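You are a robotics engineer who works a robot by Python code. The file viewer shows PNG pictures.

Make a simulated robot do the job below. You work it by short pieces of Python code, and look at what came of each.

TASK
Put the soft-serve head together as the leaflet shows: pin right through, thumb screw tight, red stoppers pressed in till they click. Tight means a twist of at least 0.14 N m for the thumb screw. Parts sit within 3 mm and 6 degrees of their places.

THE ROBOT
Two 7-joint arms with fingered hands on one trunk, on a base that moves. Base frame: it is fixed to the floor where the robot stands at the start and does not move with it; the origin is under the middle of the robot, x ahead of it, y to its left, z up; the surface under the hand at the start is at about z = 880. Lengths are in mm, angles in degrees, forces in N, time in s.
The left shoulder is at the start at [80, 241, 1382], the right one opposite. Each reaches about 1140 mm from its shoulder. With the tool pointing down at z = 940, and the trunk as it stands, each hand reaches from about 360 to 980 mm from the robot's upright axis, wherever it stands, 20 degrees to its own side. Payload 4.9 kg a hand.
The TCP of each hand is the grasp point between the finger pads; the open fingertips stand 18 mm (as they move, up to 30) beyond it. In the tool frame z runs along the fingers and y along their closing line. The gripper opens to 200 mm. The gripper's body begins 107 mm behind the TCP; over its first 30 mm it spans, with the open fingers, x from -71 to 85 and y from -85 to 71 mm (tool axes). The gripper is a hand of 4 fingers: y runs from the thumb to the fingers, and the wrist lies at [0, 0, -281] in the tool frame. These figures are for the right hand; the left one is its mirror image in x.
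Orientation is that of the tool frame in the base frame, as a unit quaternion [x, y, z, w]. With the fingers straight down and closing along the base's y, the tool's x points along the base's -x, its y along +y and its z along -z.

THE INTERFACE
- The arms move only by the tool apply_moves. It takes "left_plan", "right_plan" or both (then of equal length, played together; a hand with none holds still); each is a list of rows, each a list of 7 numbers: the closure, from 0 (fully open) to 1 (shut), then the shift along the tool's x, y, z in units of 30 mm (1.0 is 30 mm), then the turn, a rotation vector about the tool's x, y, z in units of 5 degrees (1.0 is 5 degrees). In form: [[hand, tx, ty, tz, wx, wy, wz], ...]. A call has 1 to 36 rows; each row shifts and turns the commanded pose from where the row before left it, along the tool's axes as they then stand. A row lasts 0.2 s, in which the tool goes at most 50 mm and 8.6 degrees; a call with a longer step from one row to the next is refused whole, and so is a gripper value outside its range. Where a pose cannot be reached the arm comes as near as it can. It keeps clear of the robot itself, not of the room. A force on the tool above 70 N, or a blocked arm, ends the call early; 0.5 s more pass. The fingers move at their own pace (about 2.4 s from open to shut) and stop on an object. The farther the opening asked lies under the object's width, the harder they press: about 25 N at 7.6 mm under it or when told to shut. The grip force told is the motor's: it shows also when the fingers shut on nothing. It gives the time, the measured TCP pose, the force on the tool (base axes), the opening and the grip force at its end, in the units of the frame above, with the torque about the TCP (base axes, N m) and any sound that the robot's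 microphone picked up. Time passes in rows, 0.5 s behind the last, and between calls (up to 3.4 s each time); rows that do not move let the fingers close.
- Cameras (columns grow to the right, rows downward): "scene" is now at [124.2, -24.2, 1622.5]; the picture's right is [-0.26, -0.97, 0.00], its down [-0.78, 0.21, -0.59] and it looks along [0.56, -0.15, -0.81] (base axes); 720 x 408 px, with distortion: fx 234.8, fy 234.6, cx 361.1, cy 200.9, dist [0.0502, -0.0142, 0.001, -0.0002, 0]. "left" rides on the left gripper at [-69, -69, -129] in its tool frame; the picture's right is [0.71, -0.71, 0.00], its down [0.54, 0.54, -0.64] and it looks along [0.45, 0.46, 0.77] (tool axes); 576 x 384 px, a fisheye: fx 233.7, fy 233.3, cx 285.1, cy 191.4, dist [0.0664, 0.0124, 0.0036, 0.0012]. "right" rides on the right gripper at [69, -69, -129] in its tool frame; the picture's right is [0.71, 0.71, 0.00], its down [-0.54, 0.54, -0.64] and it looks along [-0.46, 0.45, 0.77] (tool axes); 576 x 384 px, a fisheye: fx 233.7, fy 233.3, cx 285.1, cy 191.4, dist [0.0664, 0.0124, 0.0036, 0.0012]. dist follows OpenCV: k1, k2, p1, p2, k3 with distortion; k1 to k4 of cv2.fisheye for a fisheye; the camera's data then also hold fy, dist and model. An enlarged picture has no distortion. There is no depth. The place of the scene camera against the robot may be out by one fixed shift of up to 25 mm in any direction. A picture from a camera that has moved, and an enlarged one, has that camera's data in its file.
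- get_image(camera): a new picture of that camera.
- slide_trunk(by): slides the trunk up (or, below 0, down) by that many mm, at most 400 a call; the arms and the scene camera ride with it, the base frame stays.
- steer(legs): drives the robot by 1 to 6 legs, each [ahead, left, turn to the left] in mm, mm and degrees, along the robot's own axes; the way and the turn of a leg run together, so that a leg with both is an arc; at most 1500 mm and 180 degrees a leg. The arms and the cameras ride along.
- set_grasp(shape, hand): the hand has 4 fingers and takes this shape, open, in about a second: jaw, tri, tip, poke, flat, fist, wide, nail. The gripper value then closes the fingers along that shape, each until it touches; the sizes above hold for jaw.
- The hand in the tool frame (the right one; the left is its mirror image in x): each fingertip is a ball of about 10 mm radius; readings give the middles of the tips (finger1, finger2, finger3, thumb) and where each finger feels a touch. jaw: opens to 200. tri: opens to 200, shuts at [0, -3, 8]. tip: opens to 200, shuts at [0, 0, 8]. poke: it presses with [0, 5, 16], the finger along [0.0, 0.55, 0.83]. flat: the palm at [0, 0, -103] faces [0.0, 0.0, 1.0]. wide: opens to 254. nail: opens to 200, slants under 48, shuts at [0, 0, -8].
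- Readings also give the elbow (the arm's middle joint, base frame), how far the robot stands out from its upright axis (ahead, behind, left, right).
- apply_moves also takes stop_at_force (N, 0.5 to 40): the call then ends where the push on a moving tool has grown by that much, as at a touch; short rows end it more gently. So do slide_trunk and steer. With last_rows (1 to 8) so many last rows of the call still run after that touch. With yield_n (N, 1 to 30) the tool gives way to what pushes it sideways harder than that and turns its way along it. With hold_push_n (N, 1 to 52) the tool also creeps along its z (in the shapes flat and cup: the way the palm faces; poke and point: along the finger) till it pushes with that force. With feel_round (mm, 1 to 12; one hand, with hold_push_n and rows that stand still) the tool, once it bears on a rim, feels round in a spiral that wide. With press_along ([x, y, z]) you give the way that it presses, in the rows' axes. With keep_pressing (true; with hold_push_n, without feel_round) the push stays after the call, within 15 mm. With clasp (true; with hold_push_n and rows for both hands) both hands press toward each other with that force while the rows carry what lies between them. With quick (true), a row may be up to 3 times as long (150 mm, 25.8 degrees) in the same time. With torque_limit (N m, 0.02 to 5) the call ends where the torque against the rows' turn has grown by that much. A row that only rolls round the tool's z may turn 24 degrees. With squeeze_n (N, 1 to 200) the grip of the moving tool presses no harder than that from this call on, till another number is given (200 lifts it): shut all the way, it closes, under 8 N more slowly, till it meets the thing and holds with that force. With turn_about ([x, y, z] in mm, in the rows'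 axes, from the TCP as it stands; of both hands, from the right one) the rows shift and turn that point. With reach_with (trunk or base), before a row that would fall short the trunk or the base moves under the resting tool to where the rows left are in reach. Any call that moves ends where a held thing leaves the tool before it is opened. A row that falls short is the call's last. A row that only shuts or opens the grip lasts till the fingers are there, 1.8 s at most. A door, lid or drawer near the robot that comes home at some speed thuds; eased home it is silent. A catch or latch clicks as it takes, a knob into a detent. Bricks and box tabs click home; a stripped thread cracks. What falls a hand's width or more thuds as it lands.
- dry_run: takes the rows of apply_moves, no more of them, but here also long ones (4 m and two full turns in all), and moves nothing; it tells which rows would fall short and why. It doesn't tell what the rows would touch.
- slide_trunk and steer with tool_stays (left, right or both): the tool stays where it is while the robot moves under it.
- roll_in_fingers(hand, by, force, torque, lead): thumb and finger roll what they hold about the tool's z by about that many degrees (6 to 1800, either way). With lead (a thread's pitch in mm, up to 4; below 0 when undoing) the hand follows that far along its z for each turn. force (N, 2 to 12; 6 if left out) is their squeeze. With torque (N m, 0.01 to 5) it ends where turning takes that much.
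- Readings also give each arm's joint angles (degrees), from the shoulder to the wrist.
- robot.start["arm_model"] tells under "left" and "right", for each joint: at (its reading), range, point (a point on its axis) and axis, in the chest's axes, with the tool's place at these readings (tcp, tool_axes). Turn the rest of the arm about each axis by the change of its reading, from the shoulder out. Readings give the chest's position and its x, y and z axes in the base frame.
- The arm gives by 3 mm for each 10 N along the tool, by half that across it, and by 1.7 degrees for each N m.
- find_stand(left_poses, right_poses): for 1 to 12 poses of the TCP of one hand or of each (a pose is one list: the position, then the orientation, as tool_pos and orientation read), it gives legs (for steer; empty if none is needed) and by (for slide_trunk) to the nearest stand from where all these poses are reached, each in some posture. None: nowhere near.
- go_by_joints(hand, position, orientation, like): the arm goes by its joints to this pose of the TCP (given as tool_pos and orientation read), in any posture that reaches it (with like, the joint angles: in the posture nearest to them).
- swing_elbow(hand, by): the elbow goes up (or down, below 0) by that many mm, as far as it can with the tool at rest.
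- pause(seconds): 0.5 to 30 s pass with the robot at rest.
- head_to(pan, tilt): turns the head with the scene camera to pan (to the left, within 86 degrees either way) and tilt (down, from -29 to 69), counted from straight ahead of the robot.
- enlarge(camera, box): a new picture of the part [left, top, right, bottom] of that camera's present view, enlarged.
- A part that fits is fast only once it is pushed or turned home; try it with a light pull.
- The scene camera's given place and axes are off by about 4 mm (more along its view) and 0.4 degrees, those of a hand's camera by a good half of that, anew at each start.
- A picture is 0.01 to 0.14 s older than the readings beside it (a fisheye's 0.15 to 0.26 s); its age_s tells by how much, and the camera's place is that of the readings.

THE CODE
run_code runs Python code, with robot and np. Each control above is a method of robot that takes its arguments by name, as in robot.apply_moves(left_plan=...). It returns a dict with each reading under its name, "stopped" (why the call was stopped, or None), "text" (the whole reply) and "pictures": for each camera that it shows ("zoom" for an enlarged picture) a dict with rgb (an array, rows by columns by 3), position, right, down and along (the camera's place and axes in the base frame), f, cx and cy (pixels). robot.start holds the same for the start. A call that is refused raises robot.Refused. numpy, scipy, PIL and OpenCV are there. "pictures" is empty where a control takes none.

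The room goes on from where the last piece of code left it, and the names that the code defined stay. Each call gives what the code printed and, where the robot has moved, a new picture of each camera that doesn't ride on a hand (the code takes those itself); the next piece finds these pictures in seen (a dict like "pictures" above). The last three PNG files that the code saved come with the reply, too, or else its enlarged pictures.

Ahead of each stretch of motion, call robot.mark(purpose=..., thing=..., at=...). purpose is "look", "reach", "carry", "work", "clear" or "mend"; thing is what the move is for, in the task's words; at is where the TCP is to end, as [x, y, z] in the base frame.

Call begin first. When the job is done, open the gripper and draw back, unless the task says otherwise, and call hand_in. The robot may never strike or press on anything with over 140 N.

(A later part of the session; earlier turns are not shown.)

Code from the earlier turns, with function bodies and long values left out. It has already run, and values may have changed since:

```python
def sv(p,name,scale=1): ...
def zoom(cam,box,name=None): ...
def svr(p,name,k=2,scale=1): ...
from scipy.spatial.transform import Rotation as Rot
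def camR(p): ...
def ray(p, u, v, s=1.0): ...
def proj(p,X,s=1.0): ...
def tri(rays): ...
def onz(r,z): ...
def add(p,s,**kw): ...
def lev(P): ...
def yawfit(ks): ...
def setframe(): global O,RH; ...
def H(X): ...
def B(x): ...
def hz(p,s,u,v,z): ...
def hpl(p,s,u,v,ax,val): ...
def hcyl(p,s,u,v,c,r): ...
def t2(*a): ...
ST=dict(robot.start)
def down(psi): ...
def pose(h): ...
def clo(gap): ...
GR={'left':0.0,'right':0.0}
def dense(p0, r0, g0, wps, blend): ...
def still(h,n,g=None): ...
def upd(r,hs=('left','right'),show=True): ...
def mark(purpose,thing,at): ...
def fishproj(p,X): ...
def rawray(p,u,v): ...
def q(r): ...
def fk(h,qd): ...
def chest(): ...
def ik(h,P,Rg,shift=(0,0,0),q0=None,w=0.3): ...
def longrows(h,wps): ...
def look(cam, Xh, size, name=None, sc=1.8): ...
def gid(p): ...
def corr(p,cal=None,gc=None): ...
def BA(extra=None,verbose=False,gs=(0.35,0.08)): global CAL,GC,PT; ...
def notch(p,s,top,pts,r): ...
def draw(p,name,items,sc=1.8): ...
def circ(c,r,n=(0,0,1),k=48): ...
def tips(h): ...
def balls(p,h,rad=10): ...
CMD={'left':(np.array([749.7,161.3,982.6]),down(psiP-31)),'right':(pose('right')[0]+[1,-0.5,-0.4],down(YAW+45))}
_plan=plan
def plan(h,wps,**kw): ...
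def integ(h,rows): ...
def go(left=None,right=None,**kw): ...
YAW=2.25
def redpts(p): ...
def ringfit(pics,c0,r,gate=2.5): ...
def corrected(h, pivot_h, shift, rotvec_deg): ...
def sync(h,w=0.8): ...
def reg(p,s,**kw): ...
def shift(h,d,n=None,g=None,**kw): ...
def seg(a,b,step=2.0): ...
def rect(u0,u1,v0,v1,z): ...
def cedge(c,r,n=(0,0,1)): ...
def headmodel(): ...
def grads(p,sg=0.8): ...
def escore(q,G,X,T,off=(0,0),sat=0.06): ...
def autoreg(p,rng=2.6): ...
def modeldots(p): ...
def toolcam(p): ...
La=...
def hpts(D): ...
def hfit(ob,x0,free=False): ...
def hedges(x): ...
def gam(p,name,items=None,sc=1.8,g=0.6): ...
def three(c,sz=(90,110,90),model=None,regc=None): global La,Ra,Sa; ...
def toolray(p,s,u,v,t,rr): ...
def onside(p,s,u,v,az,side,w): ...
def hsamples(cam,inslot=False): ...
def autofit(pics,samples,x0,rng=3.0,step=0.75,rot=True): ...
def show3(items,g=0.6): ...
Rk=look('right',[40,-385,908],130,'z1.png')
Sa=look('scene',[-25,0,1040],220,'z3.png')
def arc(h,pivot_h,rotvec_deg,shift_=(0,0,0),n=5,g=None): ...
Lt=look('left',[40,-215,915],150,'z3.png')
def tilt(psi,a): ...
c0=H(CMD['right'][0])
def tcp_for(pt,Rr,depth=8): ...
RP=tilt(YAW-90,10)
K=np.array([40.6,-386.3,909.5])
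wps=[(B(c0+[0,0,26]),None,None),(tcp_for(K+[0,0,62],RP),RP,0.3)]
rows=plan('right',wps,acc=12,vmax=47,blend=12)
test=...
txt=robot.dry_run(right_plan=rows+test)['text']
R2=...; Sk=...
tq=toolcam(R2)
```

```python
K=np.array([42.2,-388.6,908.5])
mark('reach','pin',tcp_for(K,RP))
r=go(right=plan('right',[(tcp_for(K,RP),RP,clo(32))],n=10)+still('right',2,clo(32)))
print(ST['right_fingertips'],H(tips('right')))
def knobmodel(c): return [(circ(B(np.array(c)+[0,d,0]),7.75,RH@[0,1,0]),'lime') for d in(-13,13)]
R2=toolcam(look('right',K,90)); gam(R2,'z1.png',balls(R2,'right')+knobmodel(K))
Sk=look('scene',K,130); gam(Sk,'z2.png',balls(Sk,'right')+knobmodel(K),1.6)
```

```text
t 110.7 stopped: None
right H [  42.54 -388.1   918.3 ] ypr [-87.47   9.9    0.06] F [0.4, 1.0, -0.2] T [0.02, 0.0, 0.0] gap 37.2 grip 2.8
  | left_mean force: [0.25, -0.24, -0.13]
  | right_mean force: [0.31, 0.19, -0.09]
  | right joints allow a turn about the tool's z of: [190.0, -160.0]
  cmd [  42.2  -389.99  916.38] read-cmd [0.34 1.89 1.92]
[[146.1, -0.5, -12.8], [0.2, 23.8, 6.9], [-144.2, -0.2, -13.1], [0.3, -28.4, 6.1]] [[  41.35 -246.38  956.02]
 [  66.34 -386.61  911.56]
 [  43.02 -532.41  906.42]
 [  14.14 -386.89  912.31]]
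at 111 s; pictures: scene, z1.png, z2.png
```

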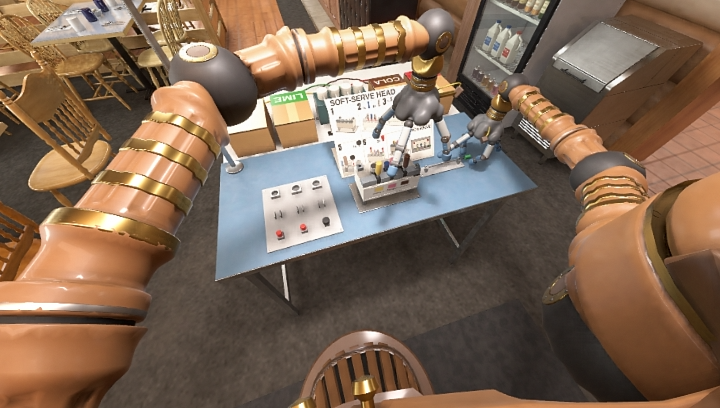

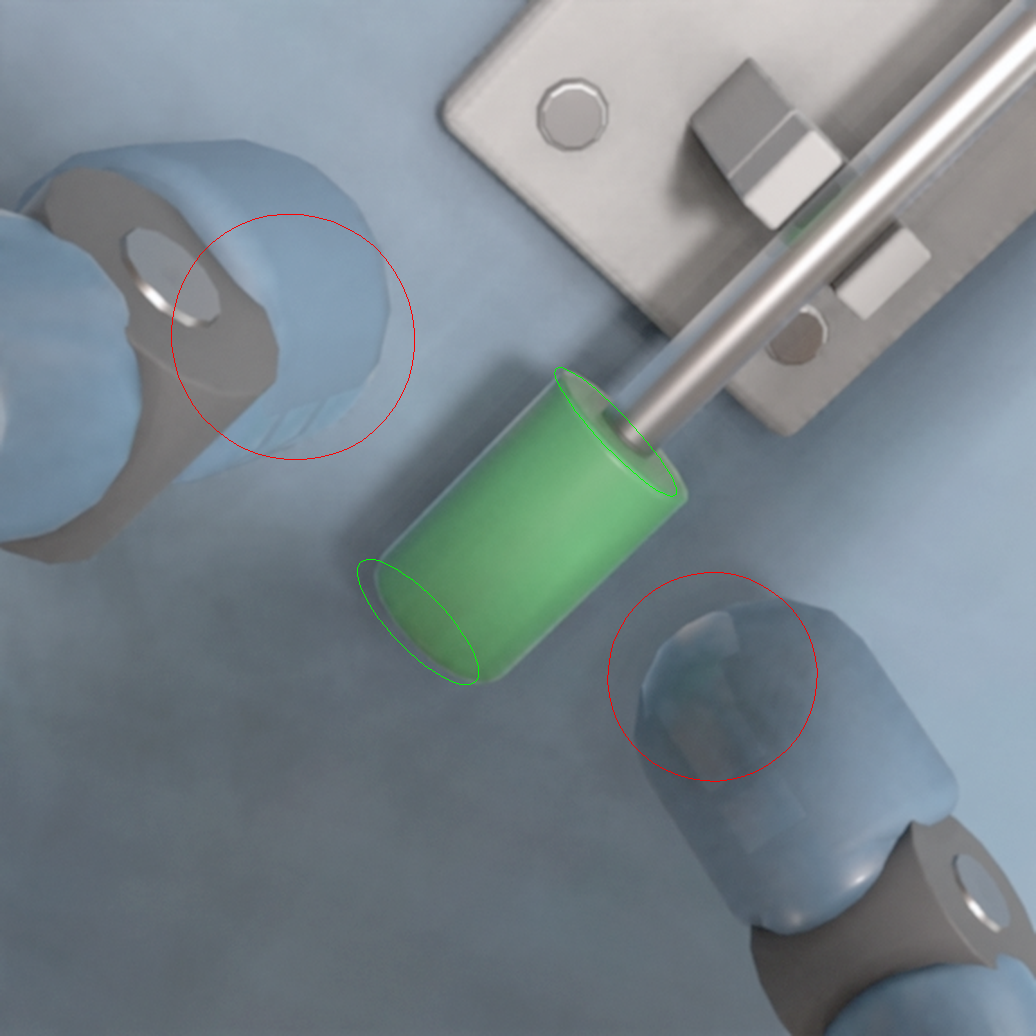

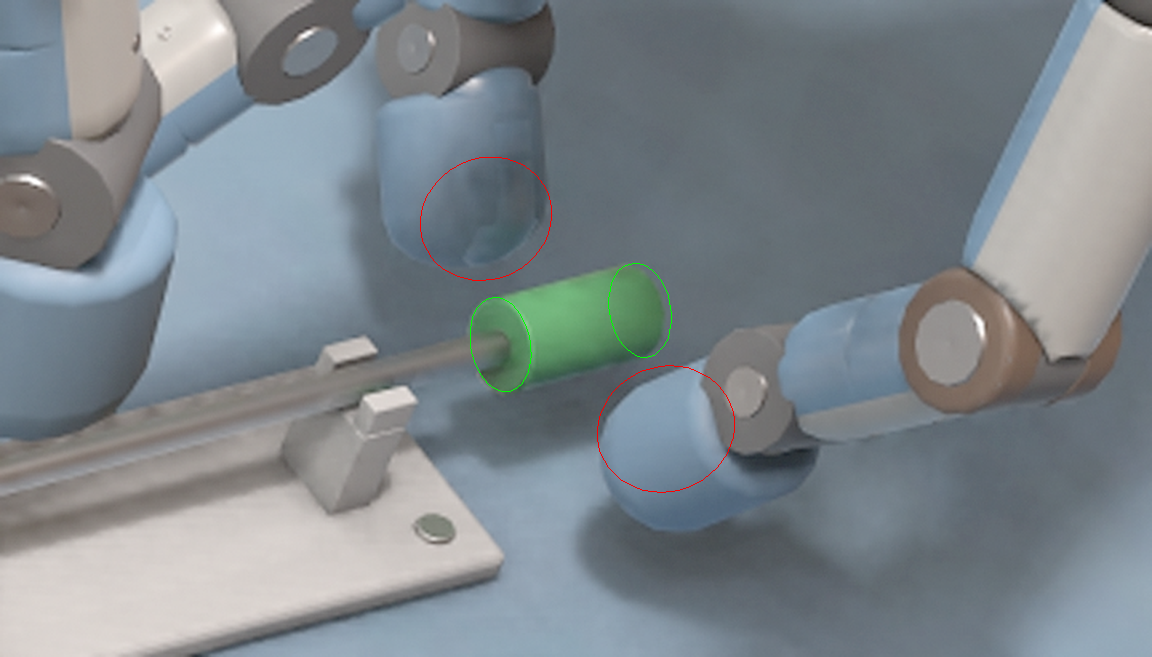

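```python
r=go(right=shift('right',[1.2,0,-3.5],n=2)+still('right',3,clo(0)),squeeze_n=6)
print(ST['right_fingertips'])
R2=toolcam(look('right',K,90)); gam(R2,'z1.png',balls(R2,'right')+knobmodel(K))
Sk=look('scene',[41,-290,915],270); gam(Sk,'z2.png',knobmodel(K),1.6)
```

```text
t 113.5 stopped: None
right H [  41.79 -389.37  914.2 ] ypr [-87.47   9.9    0.06] F [-3.0, -0.2, 0.1] T [-0.01, 0.05, 0.0] gap 9.0 grip 6.0
  | left_mean force: [0.2, 0.11, 0.22]
  | right_mean force: [-2.01, 0.1, 0.08]
  | right_touch: [-, [-0.6, 6.2, 7.8], -, [0.6, -10.4, 8.2]]
  | right joints allow a turn about the tool's z of: [190.0, -160.0]
  cmd [  43.4  -389.99  912.88] read-cmd [-1.61  0.61  1.32]
[[127.9, -0.3, 1.1], [-0.6, 14.5, 8.5], [-124.2, 0.2, 3.5], [-0.2, -16.5, 8.5]]
at 114 s; pictures: scene, z1.png, z2.png
```

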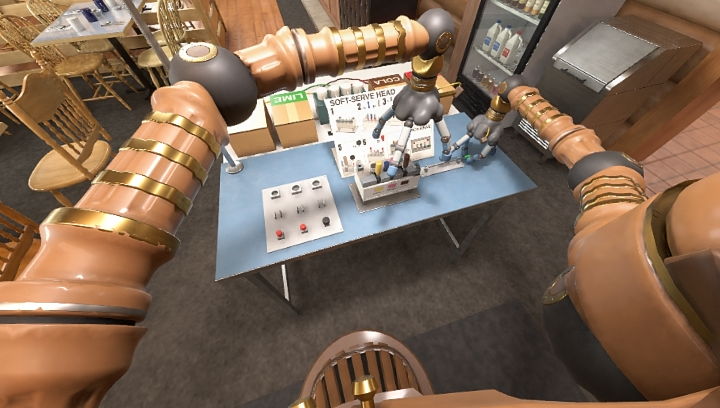

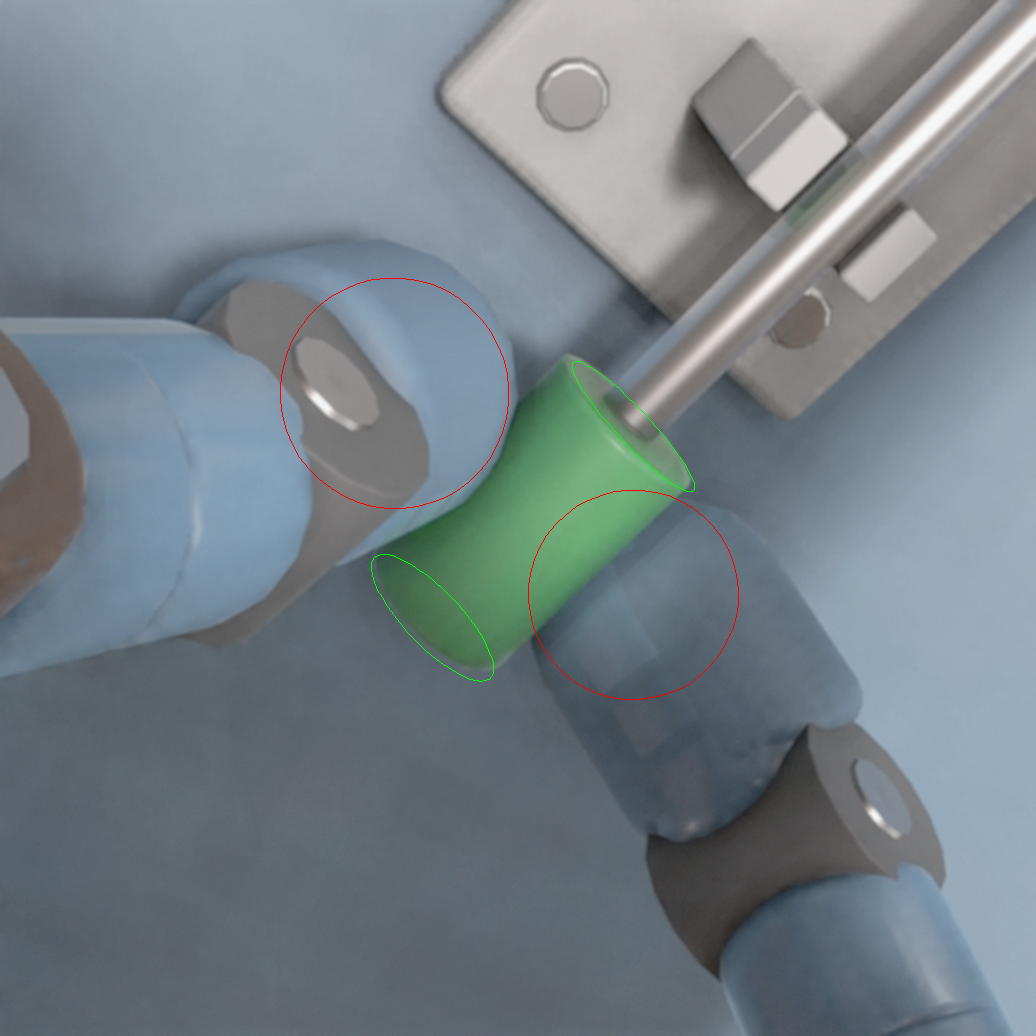

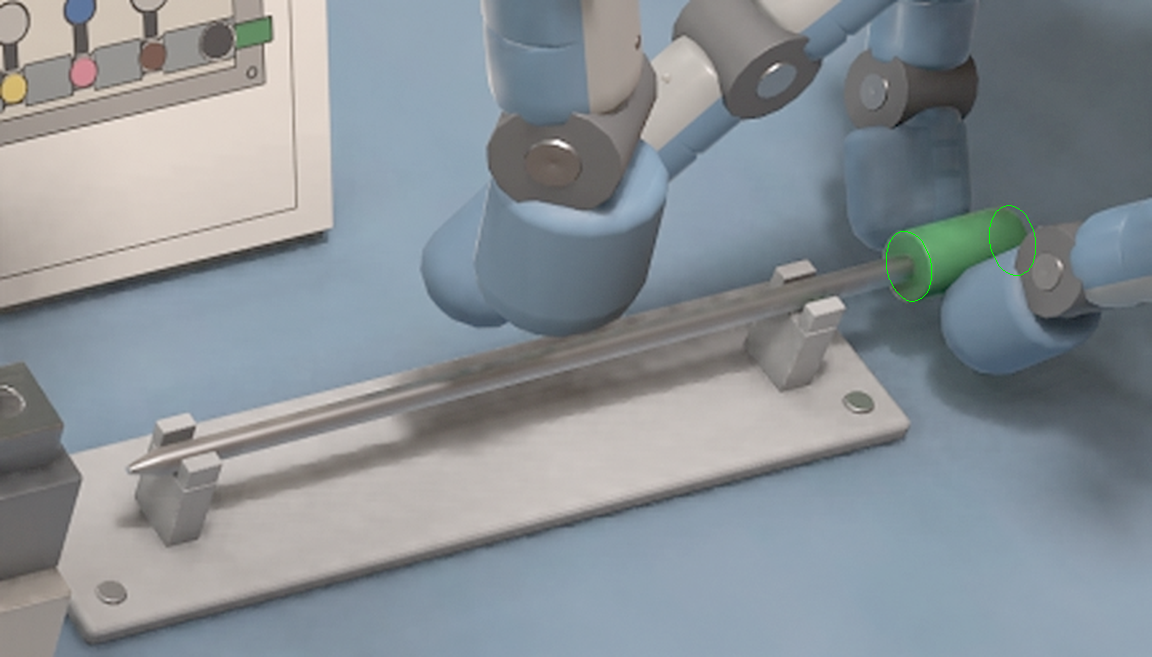

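```python
r=go(right=shift('right',[-1.0,0,0],n=1)+still('right',2,clo(0)),squeeze_n=22)
print(ST['right_fingertips'])
mark('carry','pin',CMD['right'][0]+[0,0,10])
r=go(right=shift('right',[0,0,10],n=3)+still('right',2))
print(ST['right_fingertips'])
R2=toolcam(look('right',K+[0,0,10],90)); gam(R2,'z1.png',balls(R2,'right'))
Sk=look('scene',[41,-290,920],270,'z2.png'); Lt=look('left',[40,-215,915],150,'z3.png')
```

```text
t 114.4 stopped: None
right H [  42.68 -389.71  913.8 ] ypr [-87.47   9.73   0.05] F [-0.2, -0.1, 0.4] T [-0.12, -0.02, 0.0] gap 10.0 grip 22.0
  | left_mean force: [-0.16, -0.24, -0.15]
  | right_mean force: [-1.09, 0.57, 0.53]
  | right_touch: [-, [0.8, 6.9, 7.8], [-119.5, -0.1, 13.6], [0.1, -8.9, 8.2]]
  | right joints allow a turn about the tool's z of: [190.0, -160.0]
  cmd [  42.4  -389.99  912.88] read-cmd [0.28 0.28 0.92]
[[117.9, -0.3, 4.7], [-0.2, 13.2, 8.1], [-118.1, -0.5, 5.0], [0.1, -17.2, 8.3]]
t 115.5 stopped: None
right H [  41.78 -389.77  923.1 ] ypr [-87.63   9.81   0.12] F [-0.1, 0.4, -0.4] T [-0.01, -0.02, 0.0] gap 10.0 grip 21.9
  | left_mean force: [-0.15, -0.12, -0.42]
  | right_mean force: [0.11, -0.03, -0.27]
  | right_touch: [-, [0.5, 7.1, 6.9], -, [-0.1, -9.9, 8.3]]
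  | right joints allow a turn about the tool's z of: [190.0, -160.0]
  cmd [  42.4  -389.99  922.88] read-cmd [-0.62  0.21  0.22]
[[114.7, -0.9, 5.5], [-0.2, 13.2, 8.1], [-115.7, 0.1, 6.0], [0.3, -14.9, 8.6]]
at 116 s; pictures: scene, z1.png, z2.png, z3.png
```

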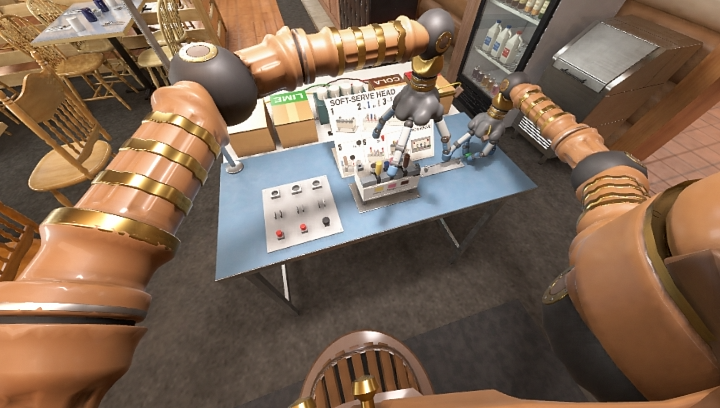

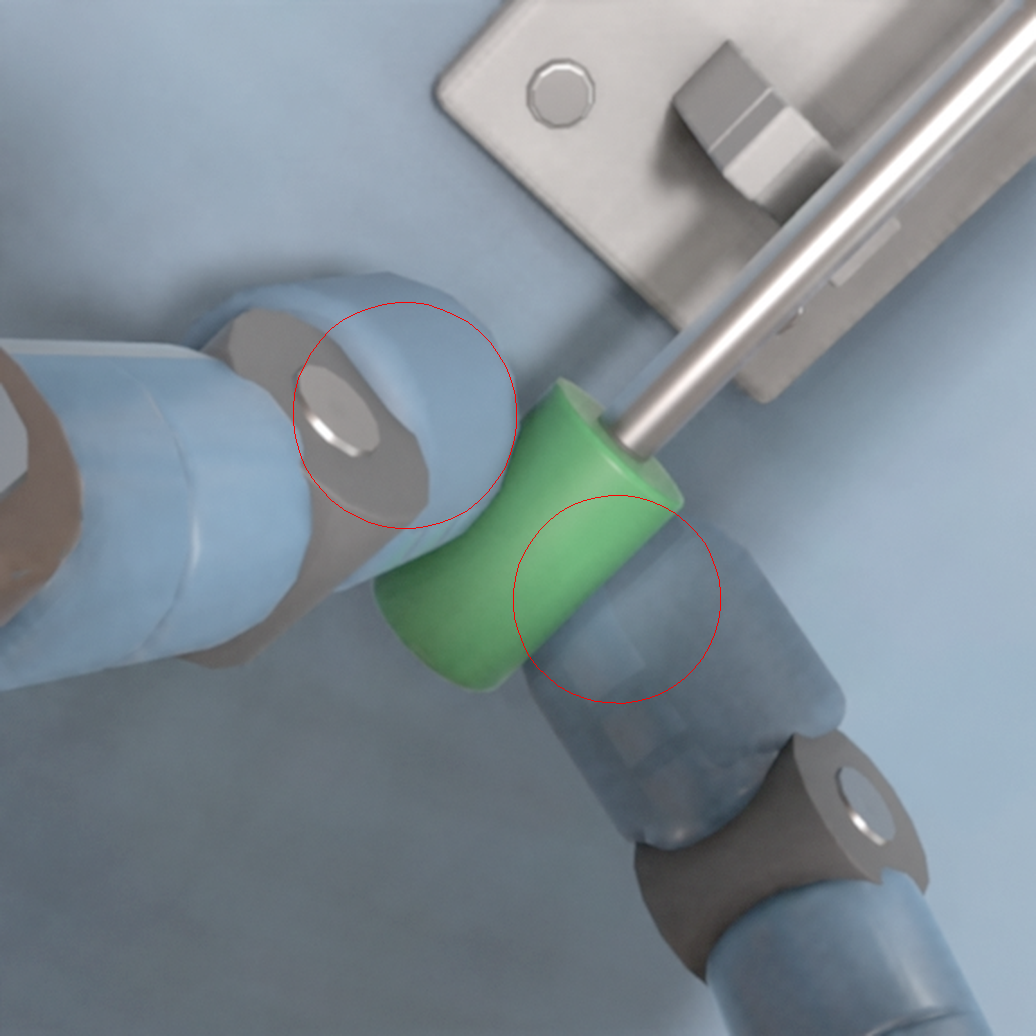

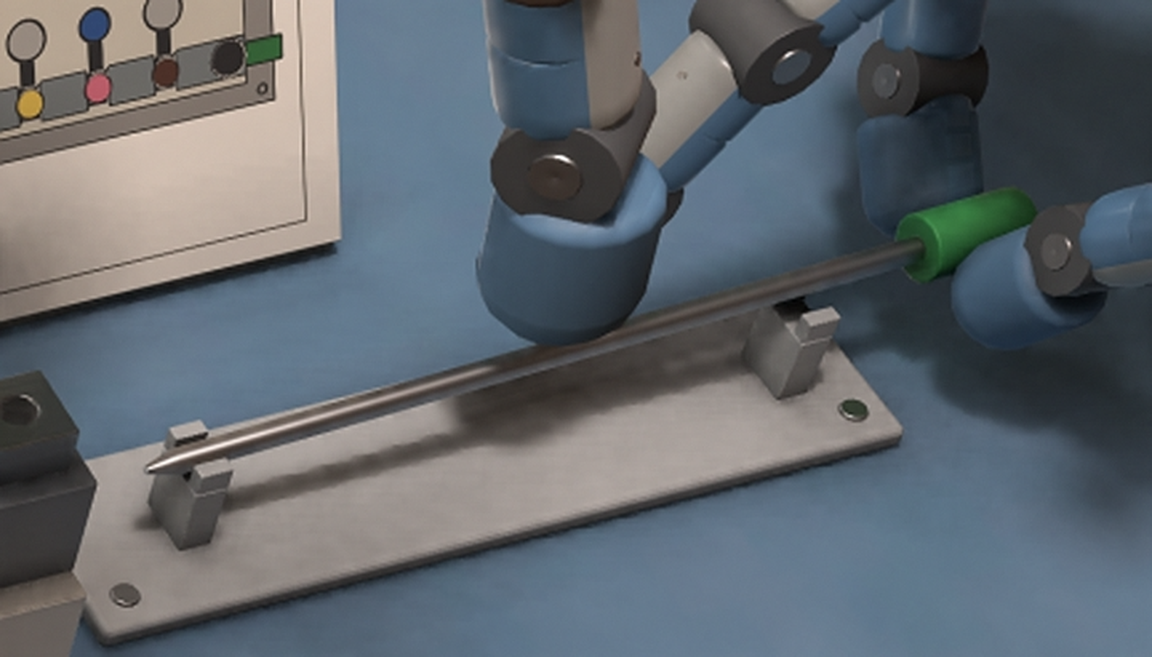

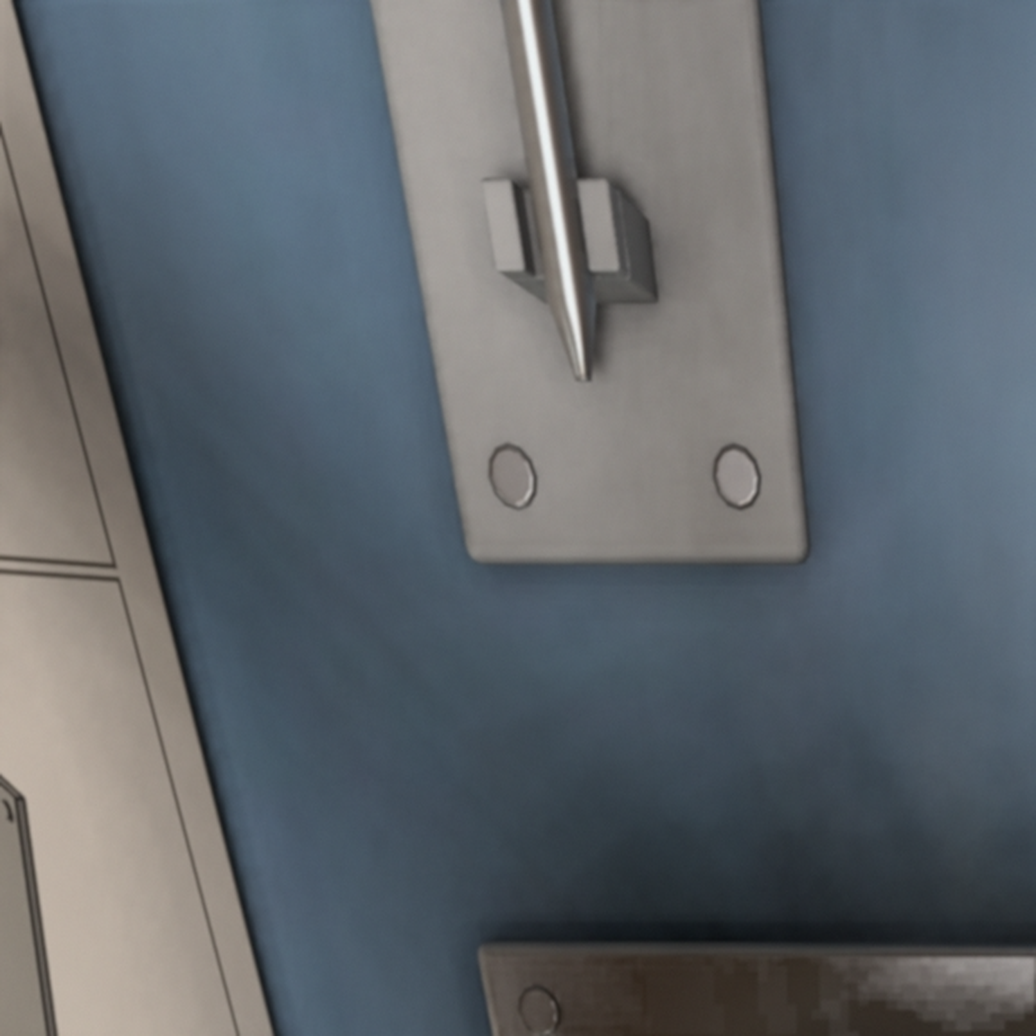

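```python
print('tip before',t2((Lt,1.8,583,380),(Sk,1.6,147,469)))
r=go(right=shift('right',[0,0,14],n=3)+still('right',3))
print(ST['right_fingertips'])
R2=toolcam(look('right',K+[0,0,24],90)); gam(R2,'z1.png',balls(R2,'right'))
Sk=look('scene',[41,-290,920],270,'z2.png'); Lt=look('left',[40,-215,915],150,'z3.png')
```

```text
tip before (array([  37.48, -184.88,  912.61]), [0.01, 0.01])
t 116.8 stopped: None
right H [  43.11 -388.93  936.2 ] ypr [-87.55   9.82   0.13] F [-0.5, 0.7, -0.6] T [-0.04, 0.02, -0.01] gap 10.0 grip 22.0
  | left_mean force: [-0.05, -0.16, -0.14]
  | right_mean force: [0.28, 0.16, -0.69]
  | right_touch: [-, [0.5, 6.6, 7.2], -, [-0.2, -9.4, 8.3]]
  | right joints allow a turn about the tool's z of: [190.0, -160.0]
  cmd [  42.4  -389.99  936.88] read-cmd [ 0.71  1.06 -0.68]
[[114.7, -0.9, 5.5], [-0.2, 13.2, 8.1], [-116.0, -0.2, 7.4], [0.3, -14.9, 8.6]]
at 117 s; pictures: scene, z1.png, z2.png, z3.png
```

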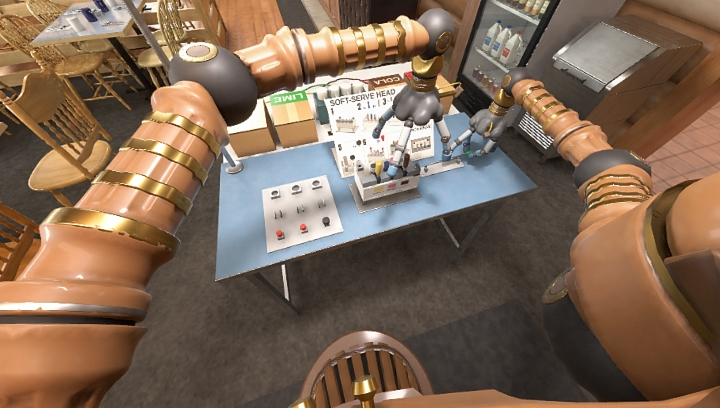

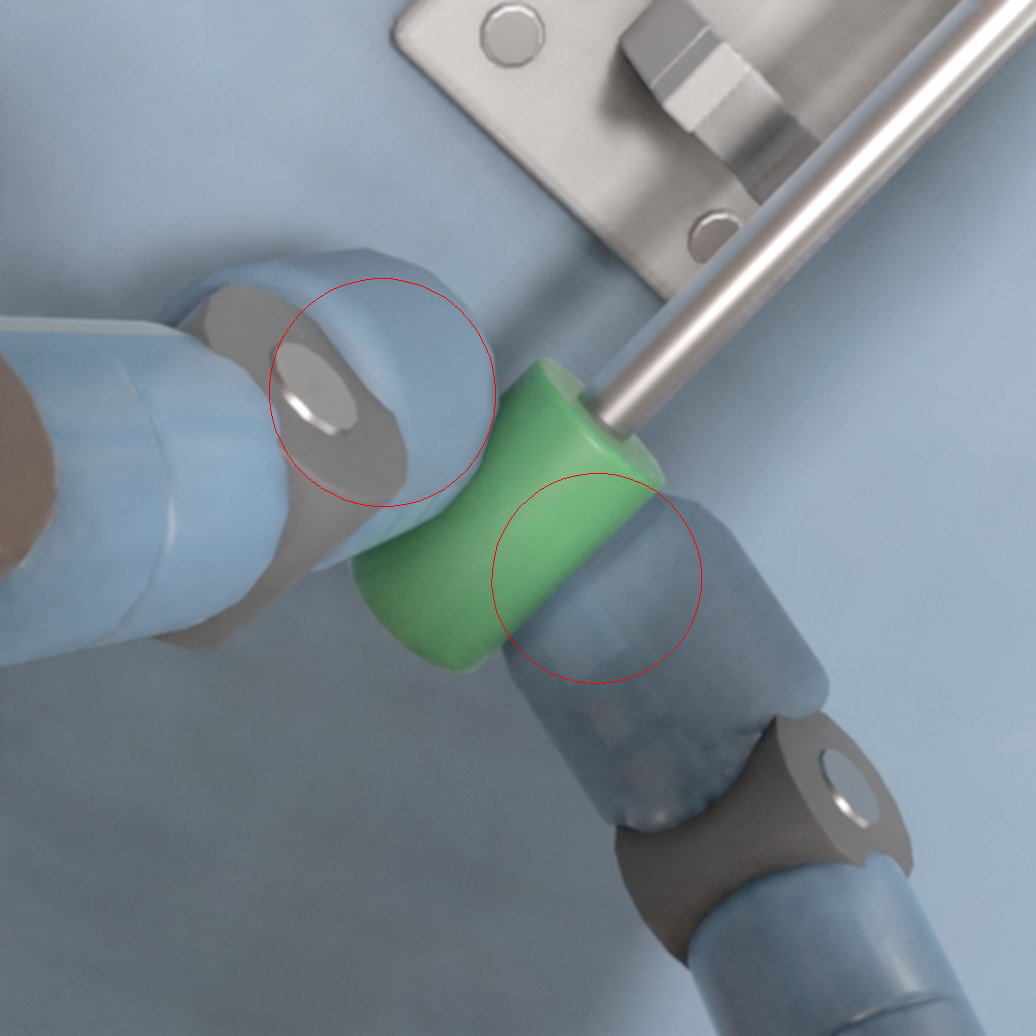

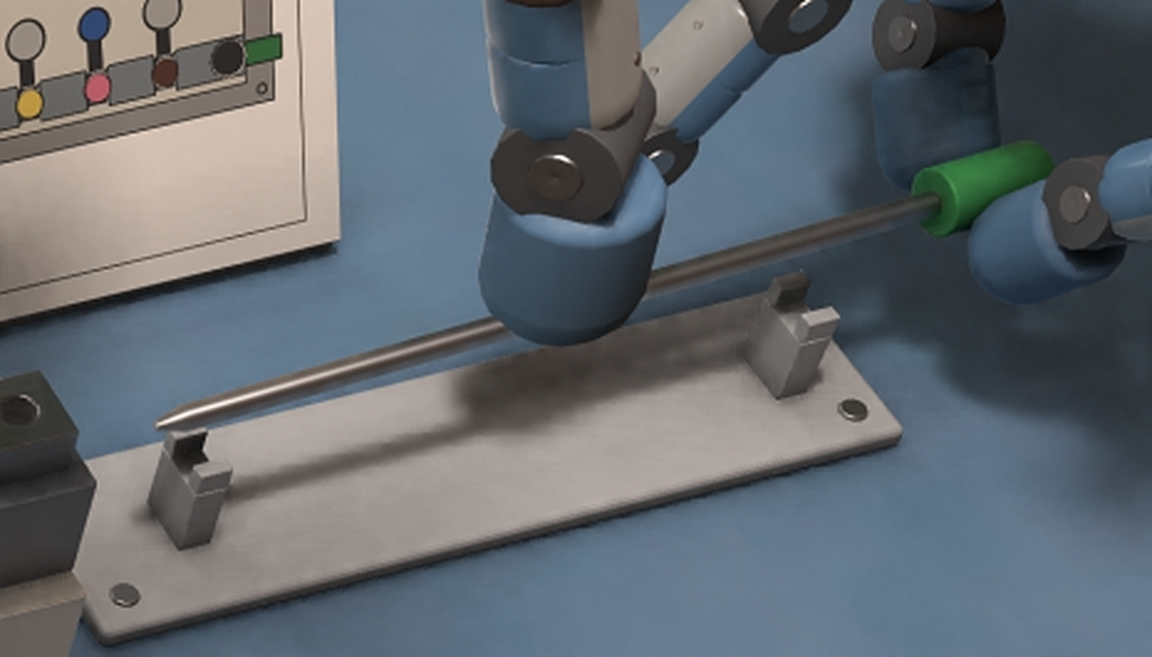

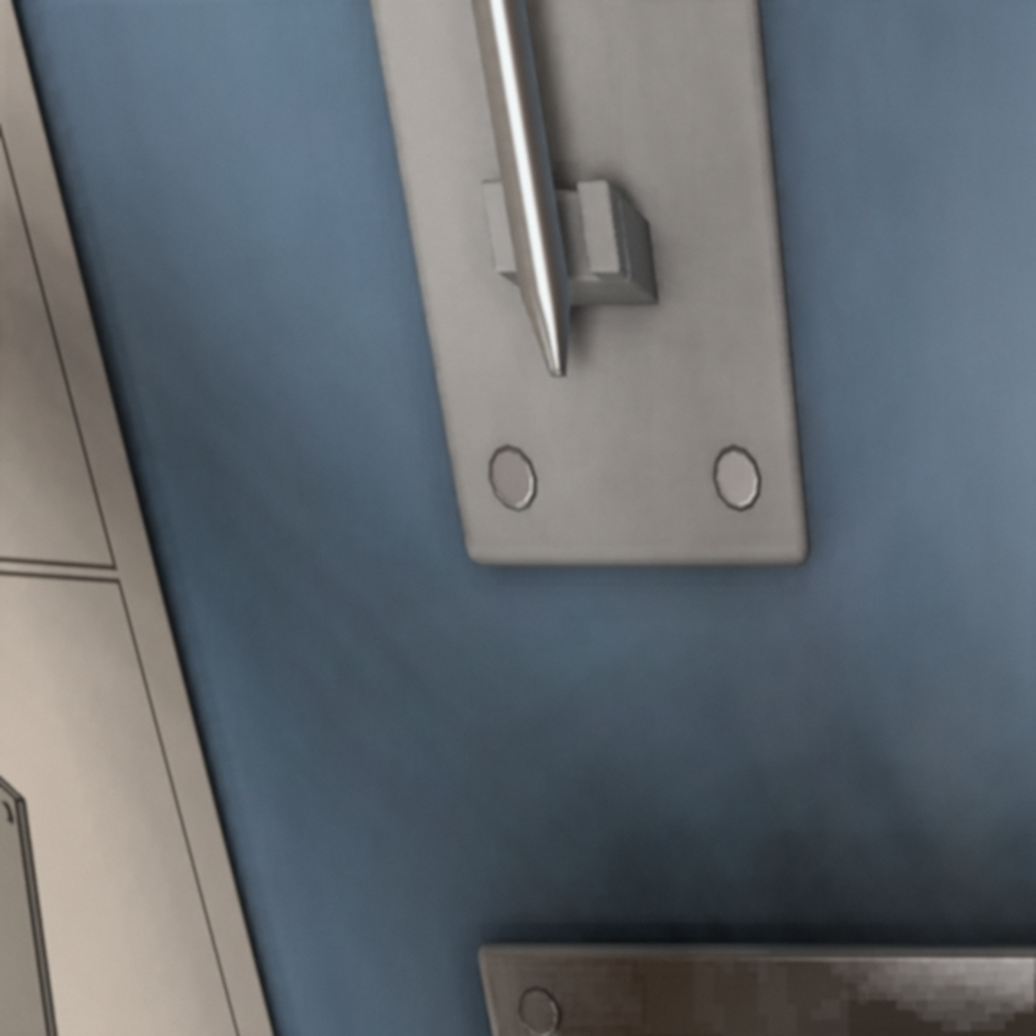

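```python
tip,e=t2((Lt,1.8,558,376),(Sk,1.6,156,427)); kn,e2=t2((R2,1.8,604,420),(Sk,1.6,936,201)); print(tip,e,kn,e2)
# left+scene reads about (-1.5,0,+2) against right+scene here
d=tip-[-1.2,0,2.0]-kn; pitch=np.degrees(np.arctan2(d[2],d[1])); yaw=np.degrees(np.arctan2(-d[0],d[1])); print(d,np.linalg.norm(d),pitch,yaw)
HOLE=np.array([-40.7,-104.6,1013.3])
p1,r1=corrected('right',tip,HOLE+[0,-12,0]-tip,[-pitch,0,-yaw])
c0=CMD['right'][0]
wps=[(c0+[0,0,40],None,None),(p1+RH@[0,-35,0],r1,None),(p1,r1,None)]
rows=plan('right',wps,acc=5,vmax=25,blend=[30,25])+still('right',2)
print(H(p1),len(rows),robot.dry_run(right_plan=rows)['text'][:100])
mark('carry','pin',p1)
r=go(right=rows)
print(ST['right_fingertips'])
def two(c,sz=(80,130)):
    global La,Sa
    w=look('left',[-30,-90,1015],130); a=autoreg(w,3.4); w=look('scene',[-25,-40,1015],230); b=autoreg(w,3.4); print(a,b)
    La=look('left',c,sz[0]); Sa=look('scene',c,sz[1]); gam(La,'z1.png',modeldots(La)); gam(Sa,'z2.png',modeldots(Sa),1.6,0.8)
two([-41,-120,1015])
Sk=look('scene',[-41,-230,1020],330,'z3.png')
```

```text
[  37.39 -183.89  925.98] [0.06, 0.06] [  42.51 -375.08  931.98] [0.47, 0.47]
[ -3.92 191.19  -8.  ] 191.39477703223855 -2.39692176944643 1.175525222763693
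[ -39.9  -323.02 1015.62] 13 every row is in reach
right fingertips at the last pose, as now bent (base frame): [[630.0, -463.0, 
t 119.5 stopped: None
right H [ -39.07 -323.05 1015.9 ] ypr [-88.92  12.09   0.2 ] F [-0.7, -0.4, -0.9] T [-0.02, 0.02, 0.03] gap 10.1 grip 22.0
  | left_mean force: [0.05, 0.41, -0.06]
  | right_mean force: [-0.08, 0.22, -0.23]
  | right_touch: [-, [-0.2, 6.9, 6.6], -, [-0.2, -9.2, 8.1]]
  | right joints allow a turn about the tool's z of: [170.0, -180.0]
  cmd [ -39.9  -323.02 1015.62] read-cmd [ 0.83 -0.03  0.28]
[[114.7, -0.9, 5.5], [-0.2, 13.2, 8.1], [-116.0, -0.2, 7.4], [0.3, -14.9, 8.6]]
[0.95 0.85] [0.2  0.35]
at 120 s; pictures: scene, z1.png, z2.png, z3.png
```

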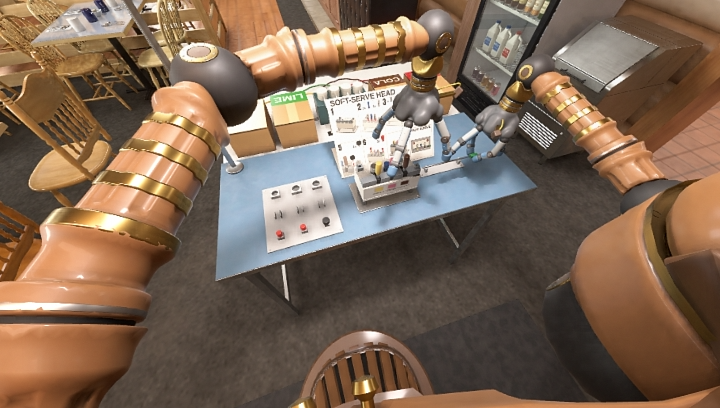

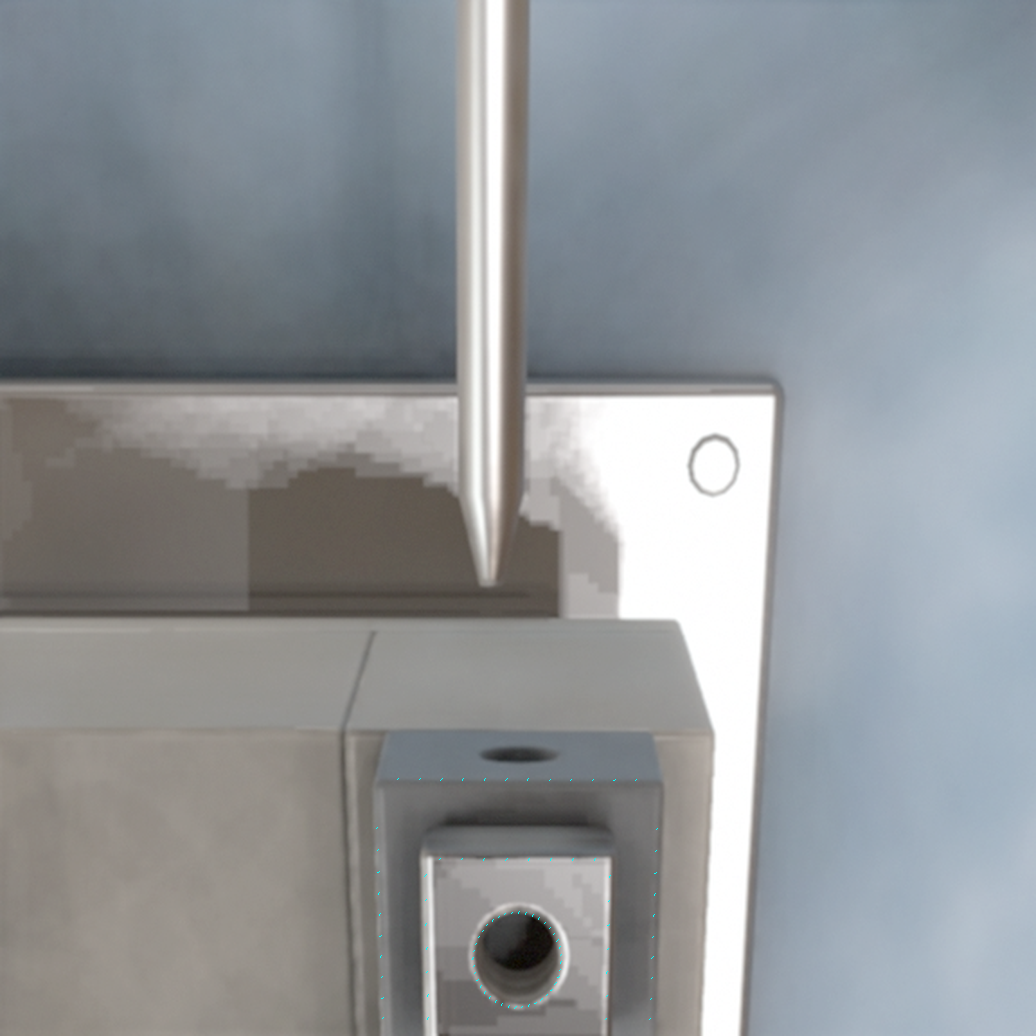

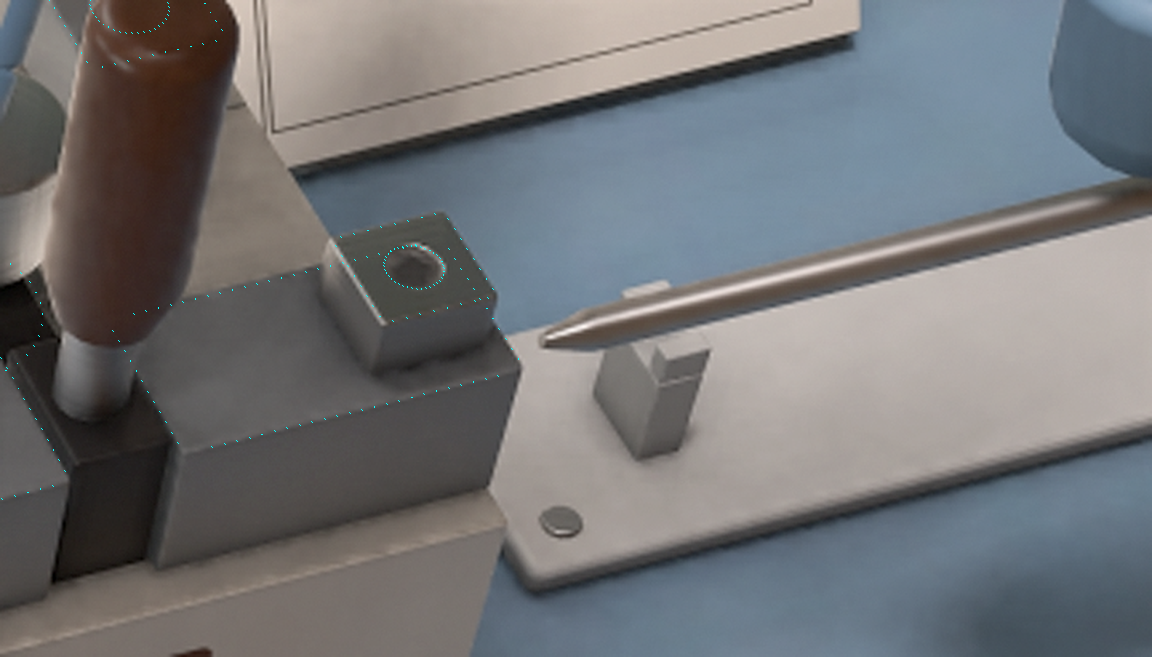

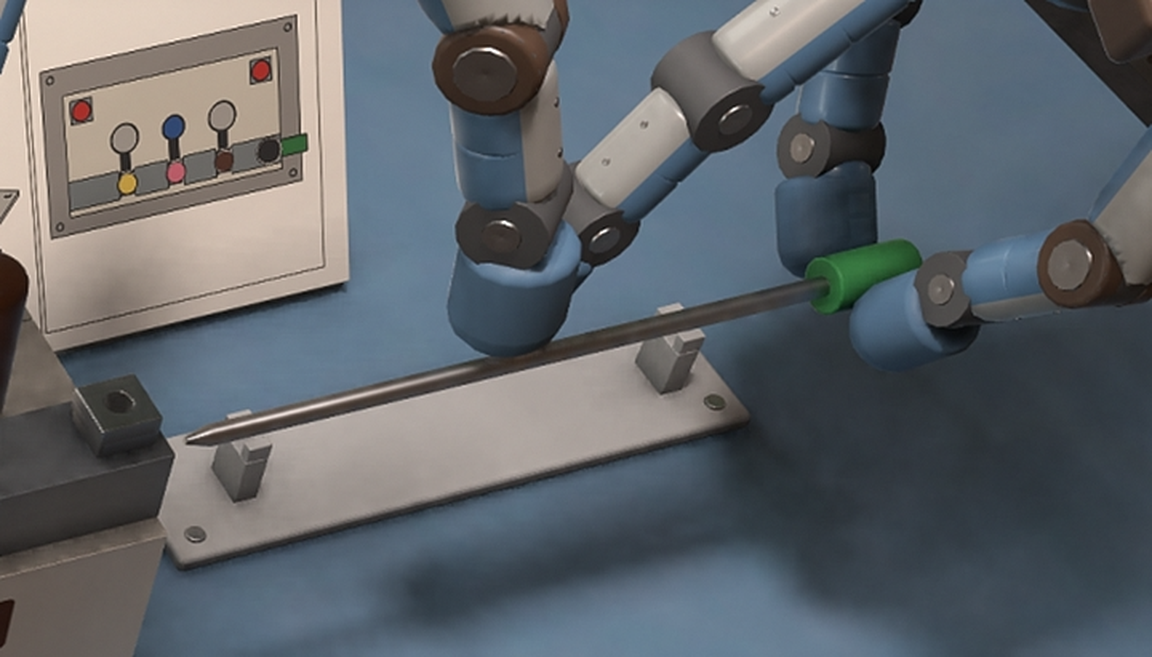

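```python
tip,e=t2((La,1.8,489,585),(Sa,1.6,540,342)); print('tip',tip,e)
print('hole in left view',hpl(La,1.8,519,755,1,-104.6),hpl(La,1.8,519,755,2,1013.3))
far=hpl(La,1.8,493,10,2,tip[2]); print('shaft',far,hpl(La,1.8,491,450,2,tip[2]))
print('scene shaft',hpl(Sa,1.6,1100,200,0,tip[0]),hpl(Sa,1.6,610,327,0,tip[0]),'knob',hpl(Sk,1.6,826,285,0,tip[0]),hpl(Sk,1.6,826,285,0,tip[0]-1))
Lw=look('left',[-40,-180,1013],170,'z1.png')
```

```text
tip [ -38.13 -117.56 1010.81] [0.13, 0.13]
hole in left view [ -40.96 -104.6  1013.19] [ -40.96 -104.62 1013.3 ]
shaft [ -38.73 -156.51 1010.81] [ -38.44 -127.66 1010.81]
scene shaft [ -38.13 -201.91 1011.72] [ -38.13 -127.95 1010.45] knob [ -38.13 -309.84 1010.33] [ -39.13 -308.69 1011.57]
at 120 s; pictures: z1.png
```

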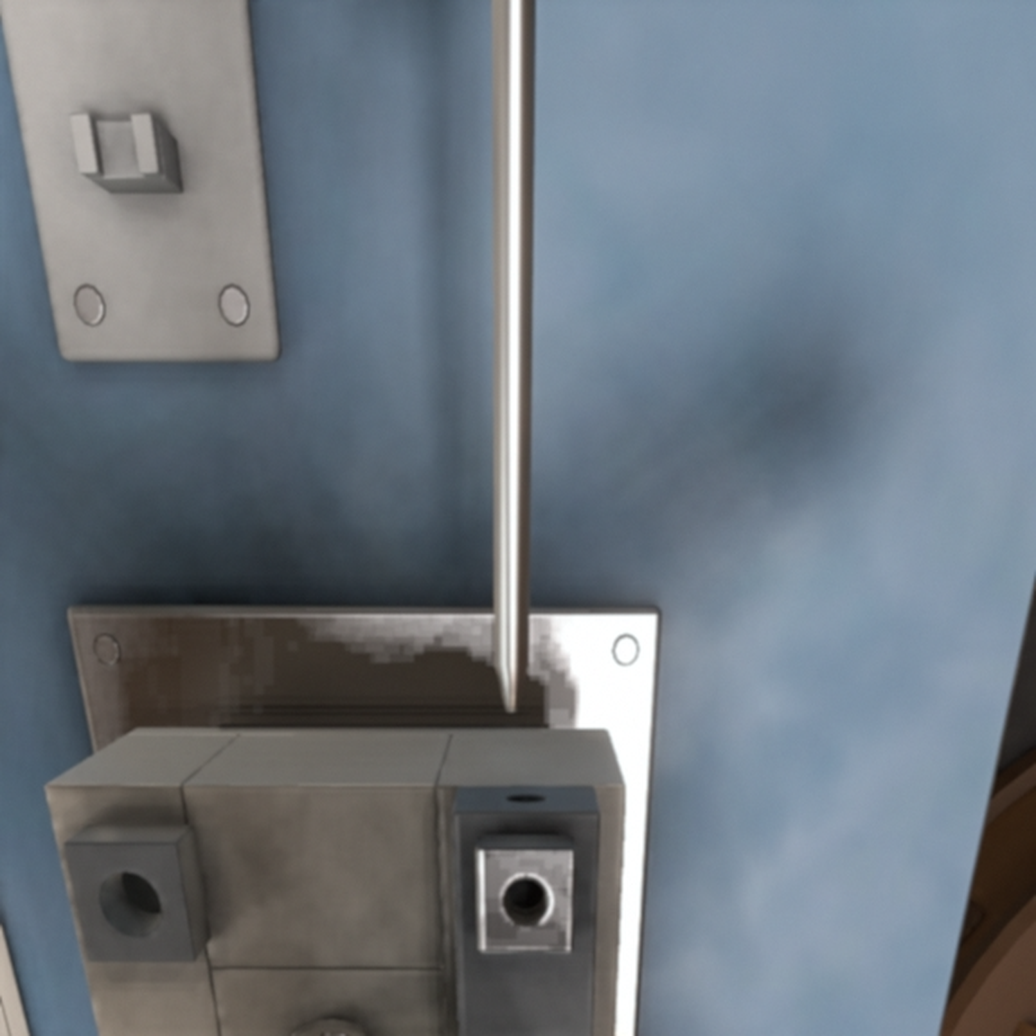

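```python
print(hpl(Lw,1.8,513.5,5,2,1012))
HOLE=np.array([-40.95,-104.6,1013.25])
r=go(right=arc('right',tip,[0.6,0,0.55],HOLE+[0,-3.5,0]-tip,n=3)+still('right',2))
two([-41,-120,1015])
```

```text
[ -38.99 -197.72 1012.  ]
t 120.6 stopped: None
right H [ -40.59 -313.28 1016.1 ] ypr [-88.27  12.67   0.19] F [0.5, 0.3, -0.9] T [-0.02, -0.01, 0.03] gap 10.1 grip 22.2
  | left_mean force: [0.1, 0.18, -0.66]
  | right_mean force: [0.23, 0.19, -0.89]
  | right_touch: [-, [0.5, 6.7, 6.8], -, [0.4, -8.6, 8.4]]
  | right joints allow a turn about the tool's z of: [170.0, -180.0]
  cmd [ -40.74 -313.6  1015.91] read-cmd [0.16 0.31 0.19]
[1.05 0.7 ] [0.3 0.3]
at 121 s; pictures: scene, z1.png, z2.png
```

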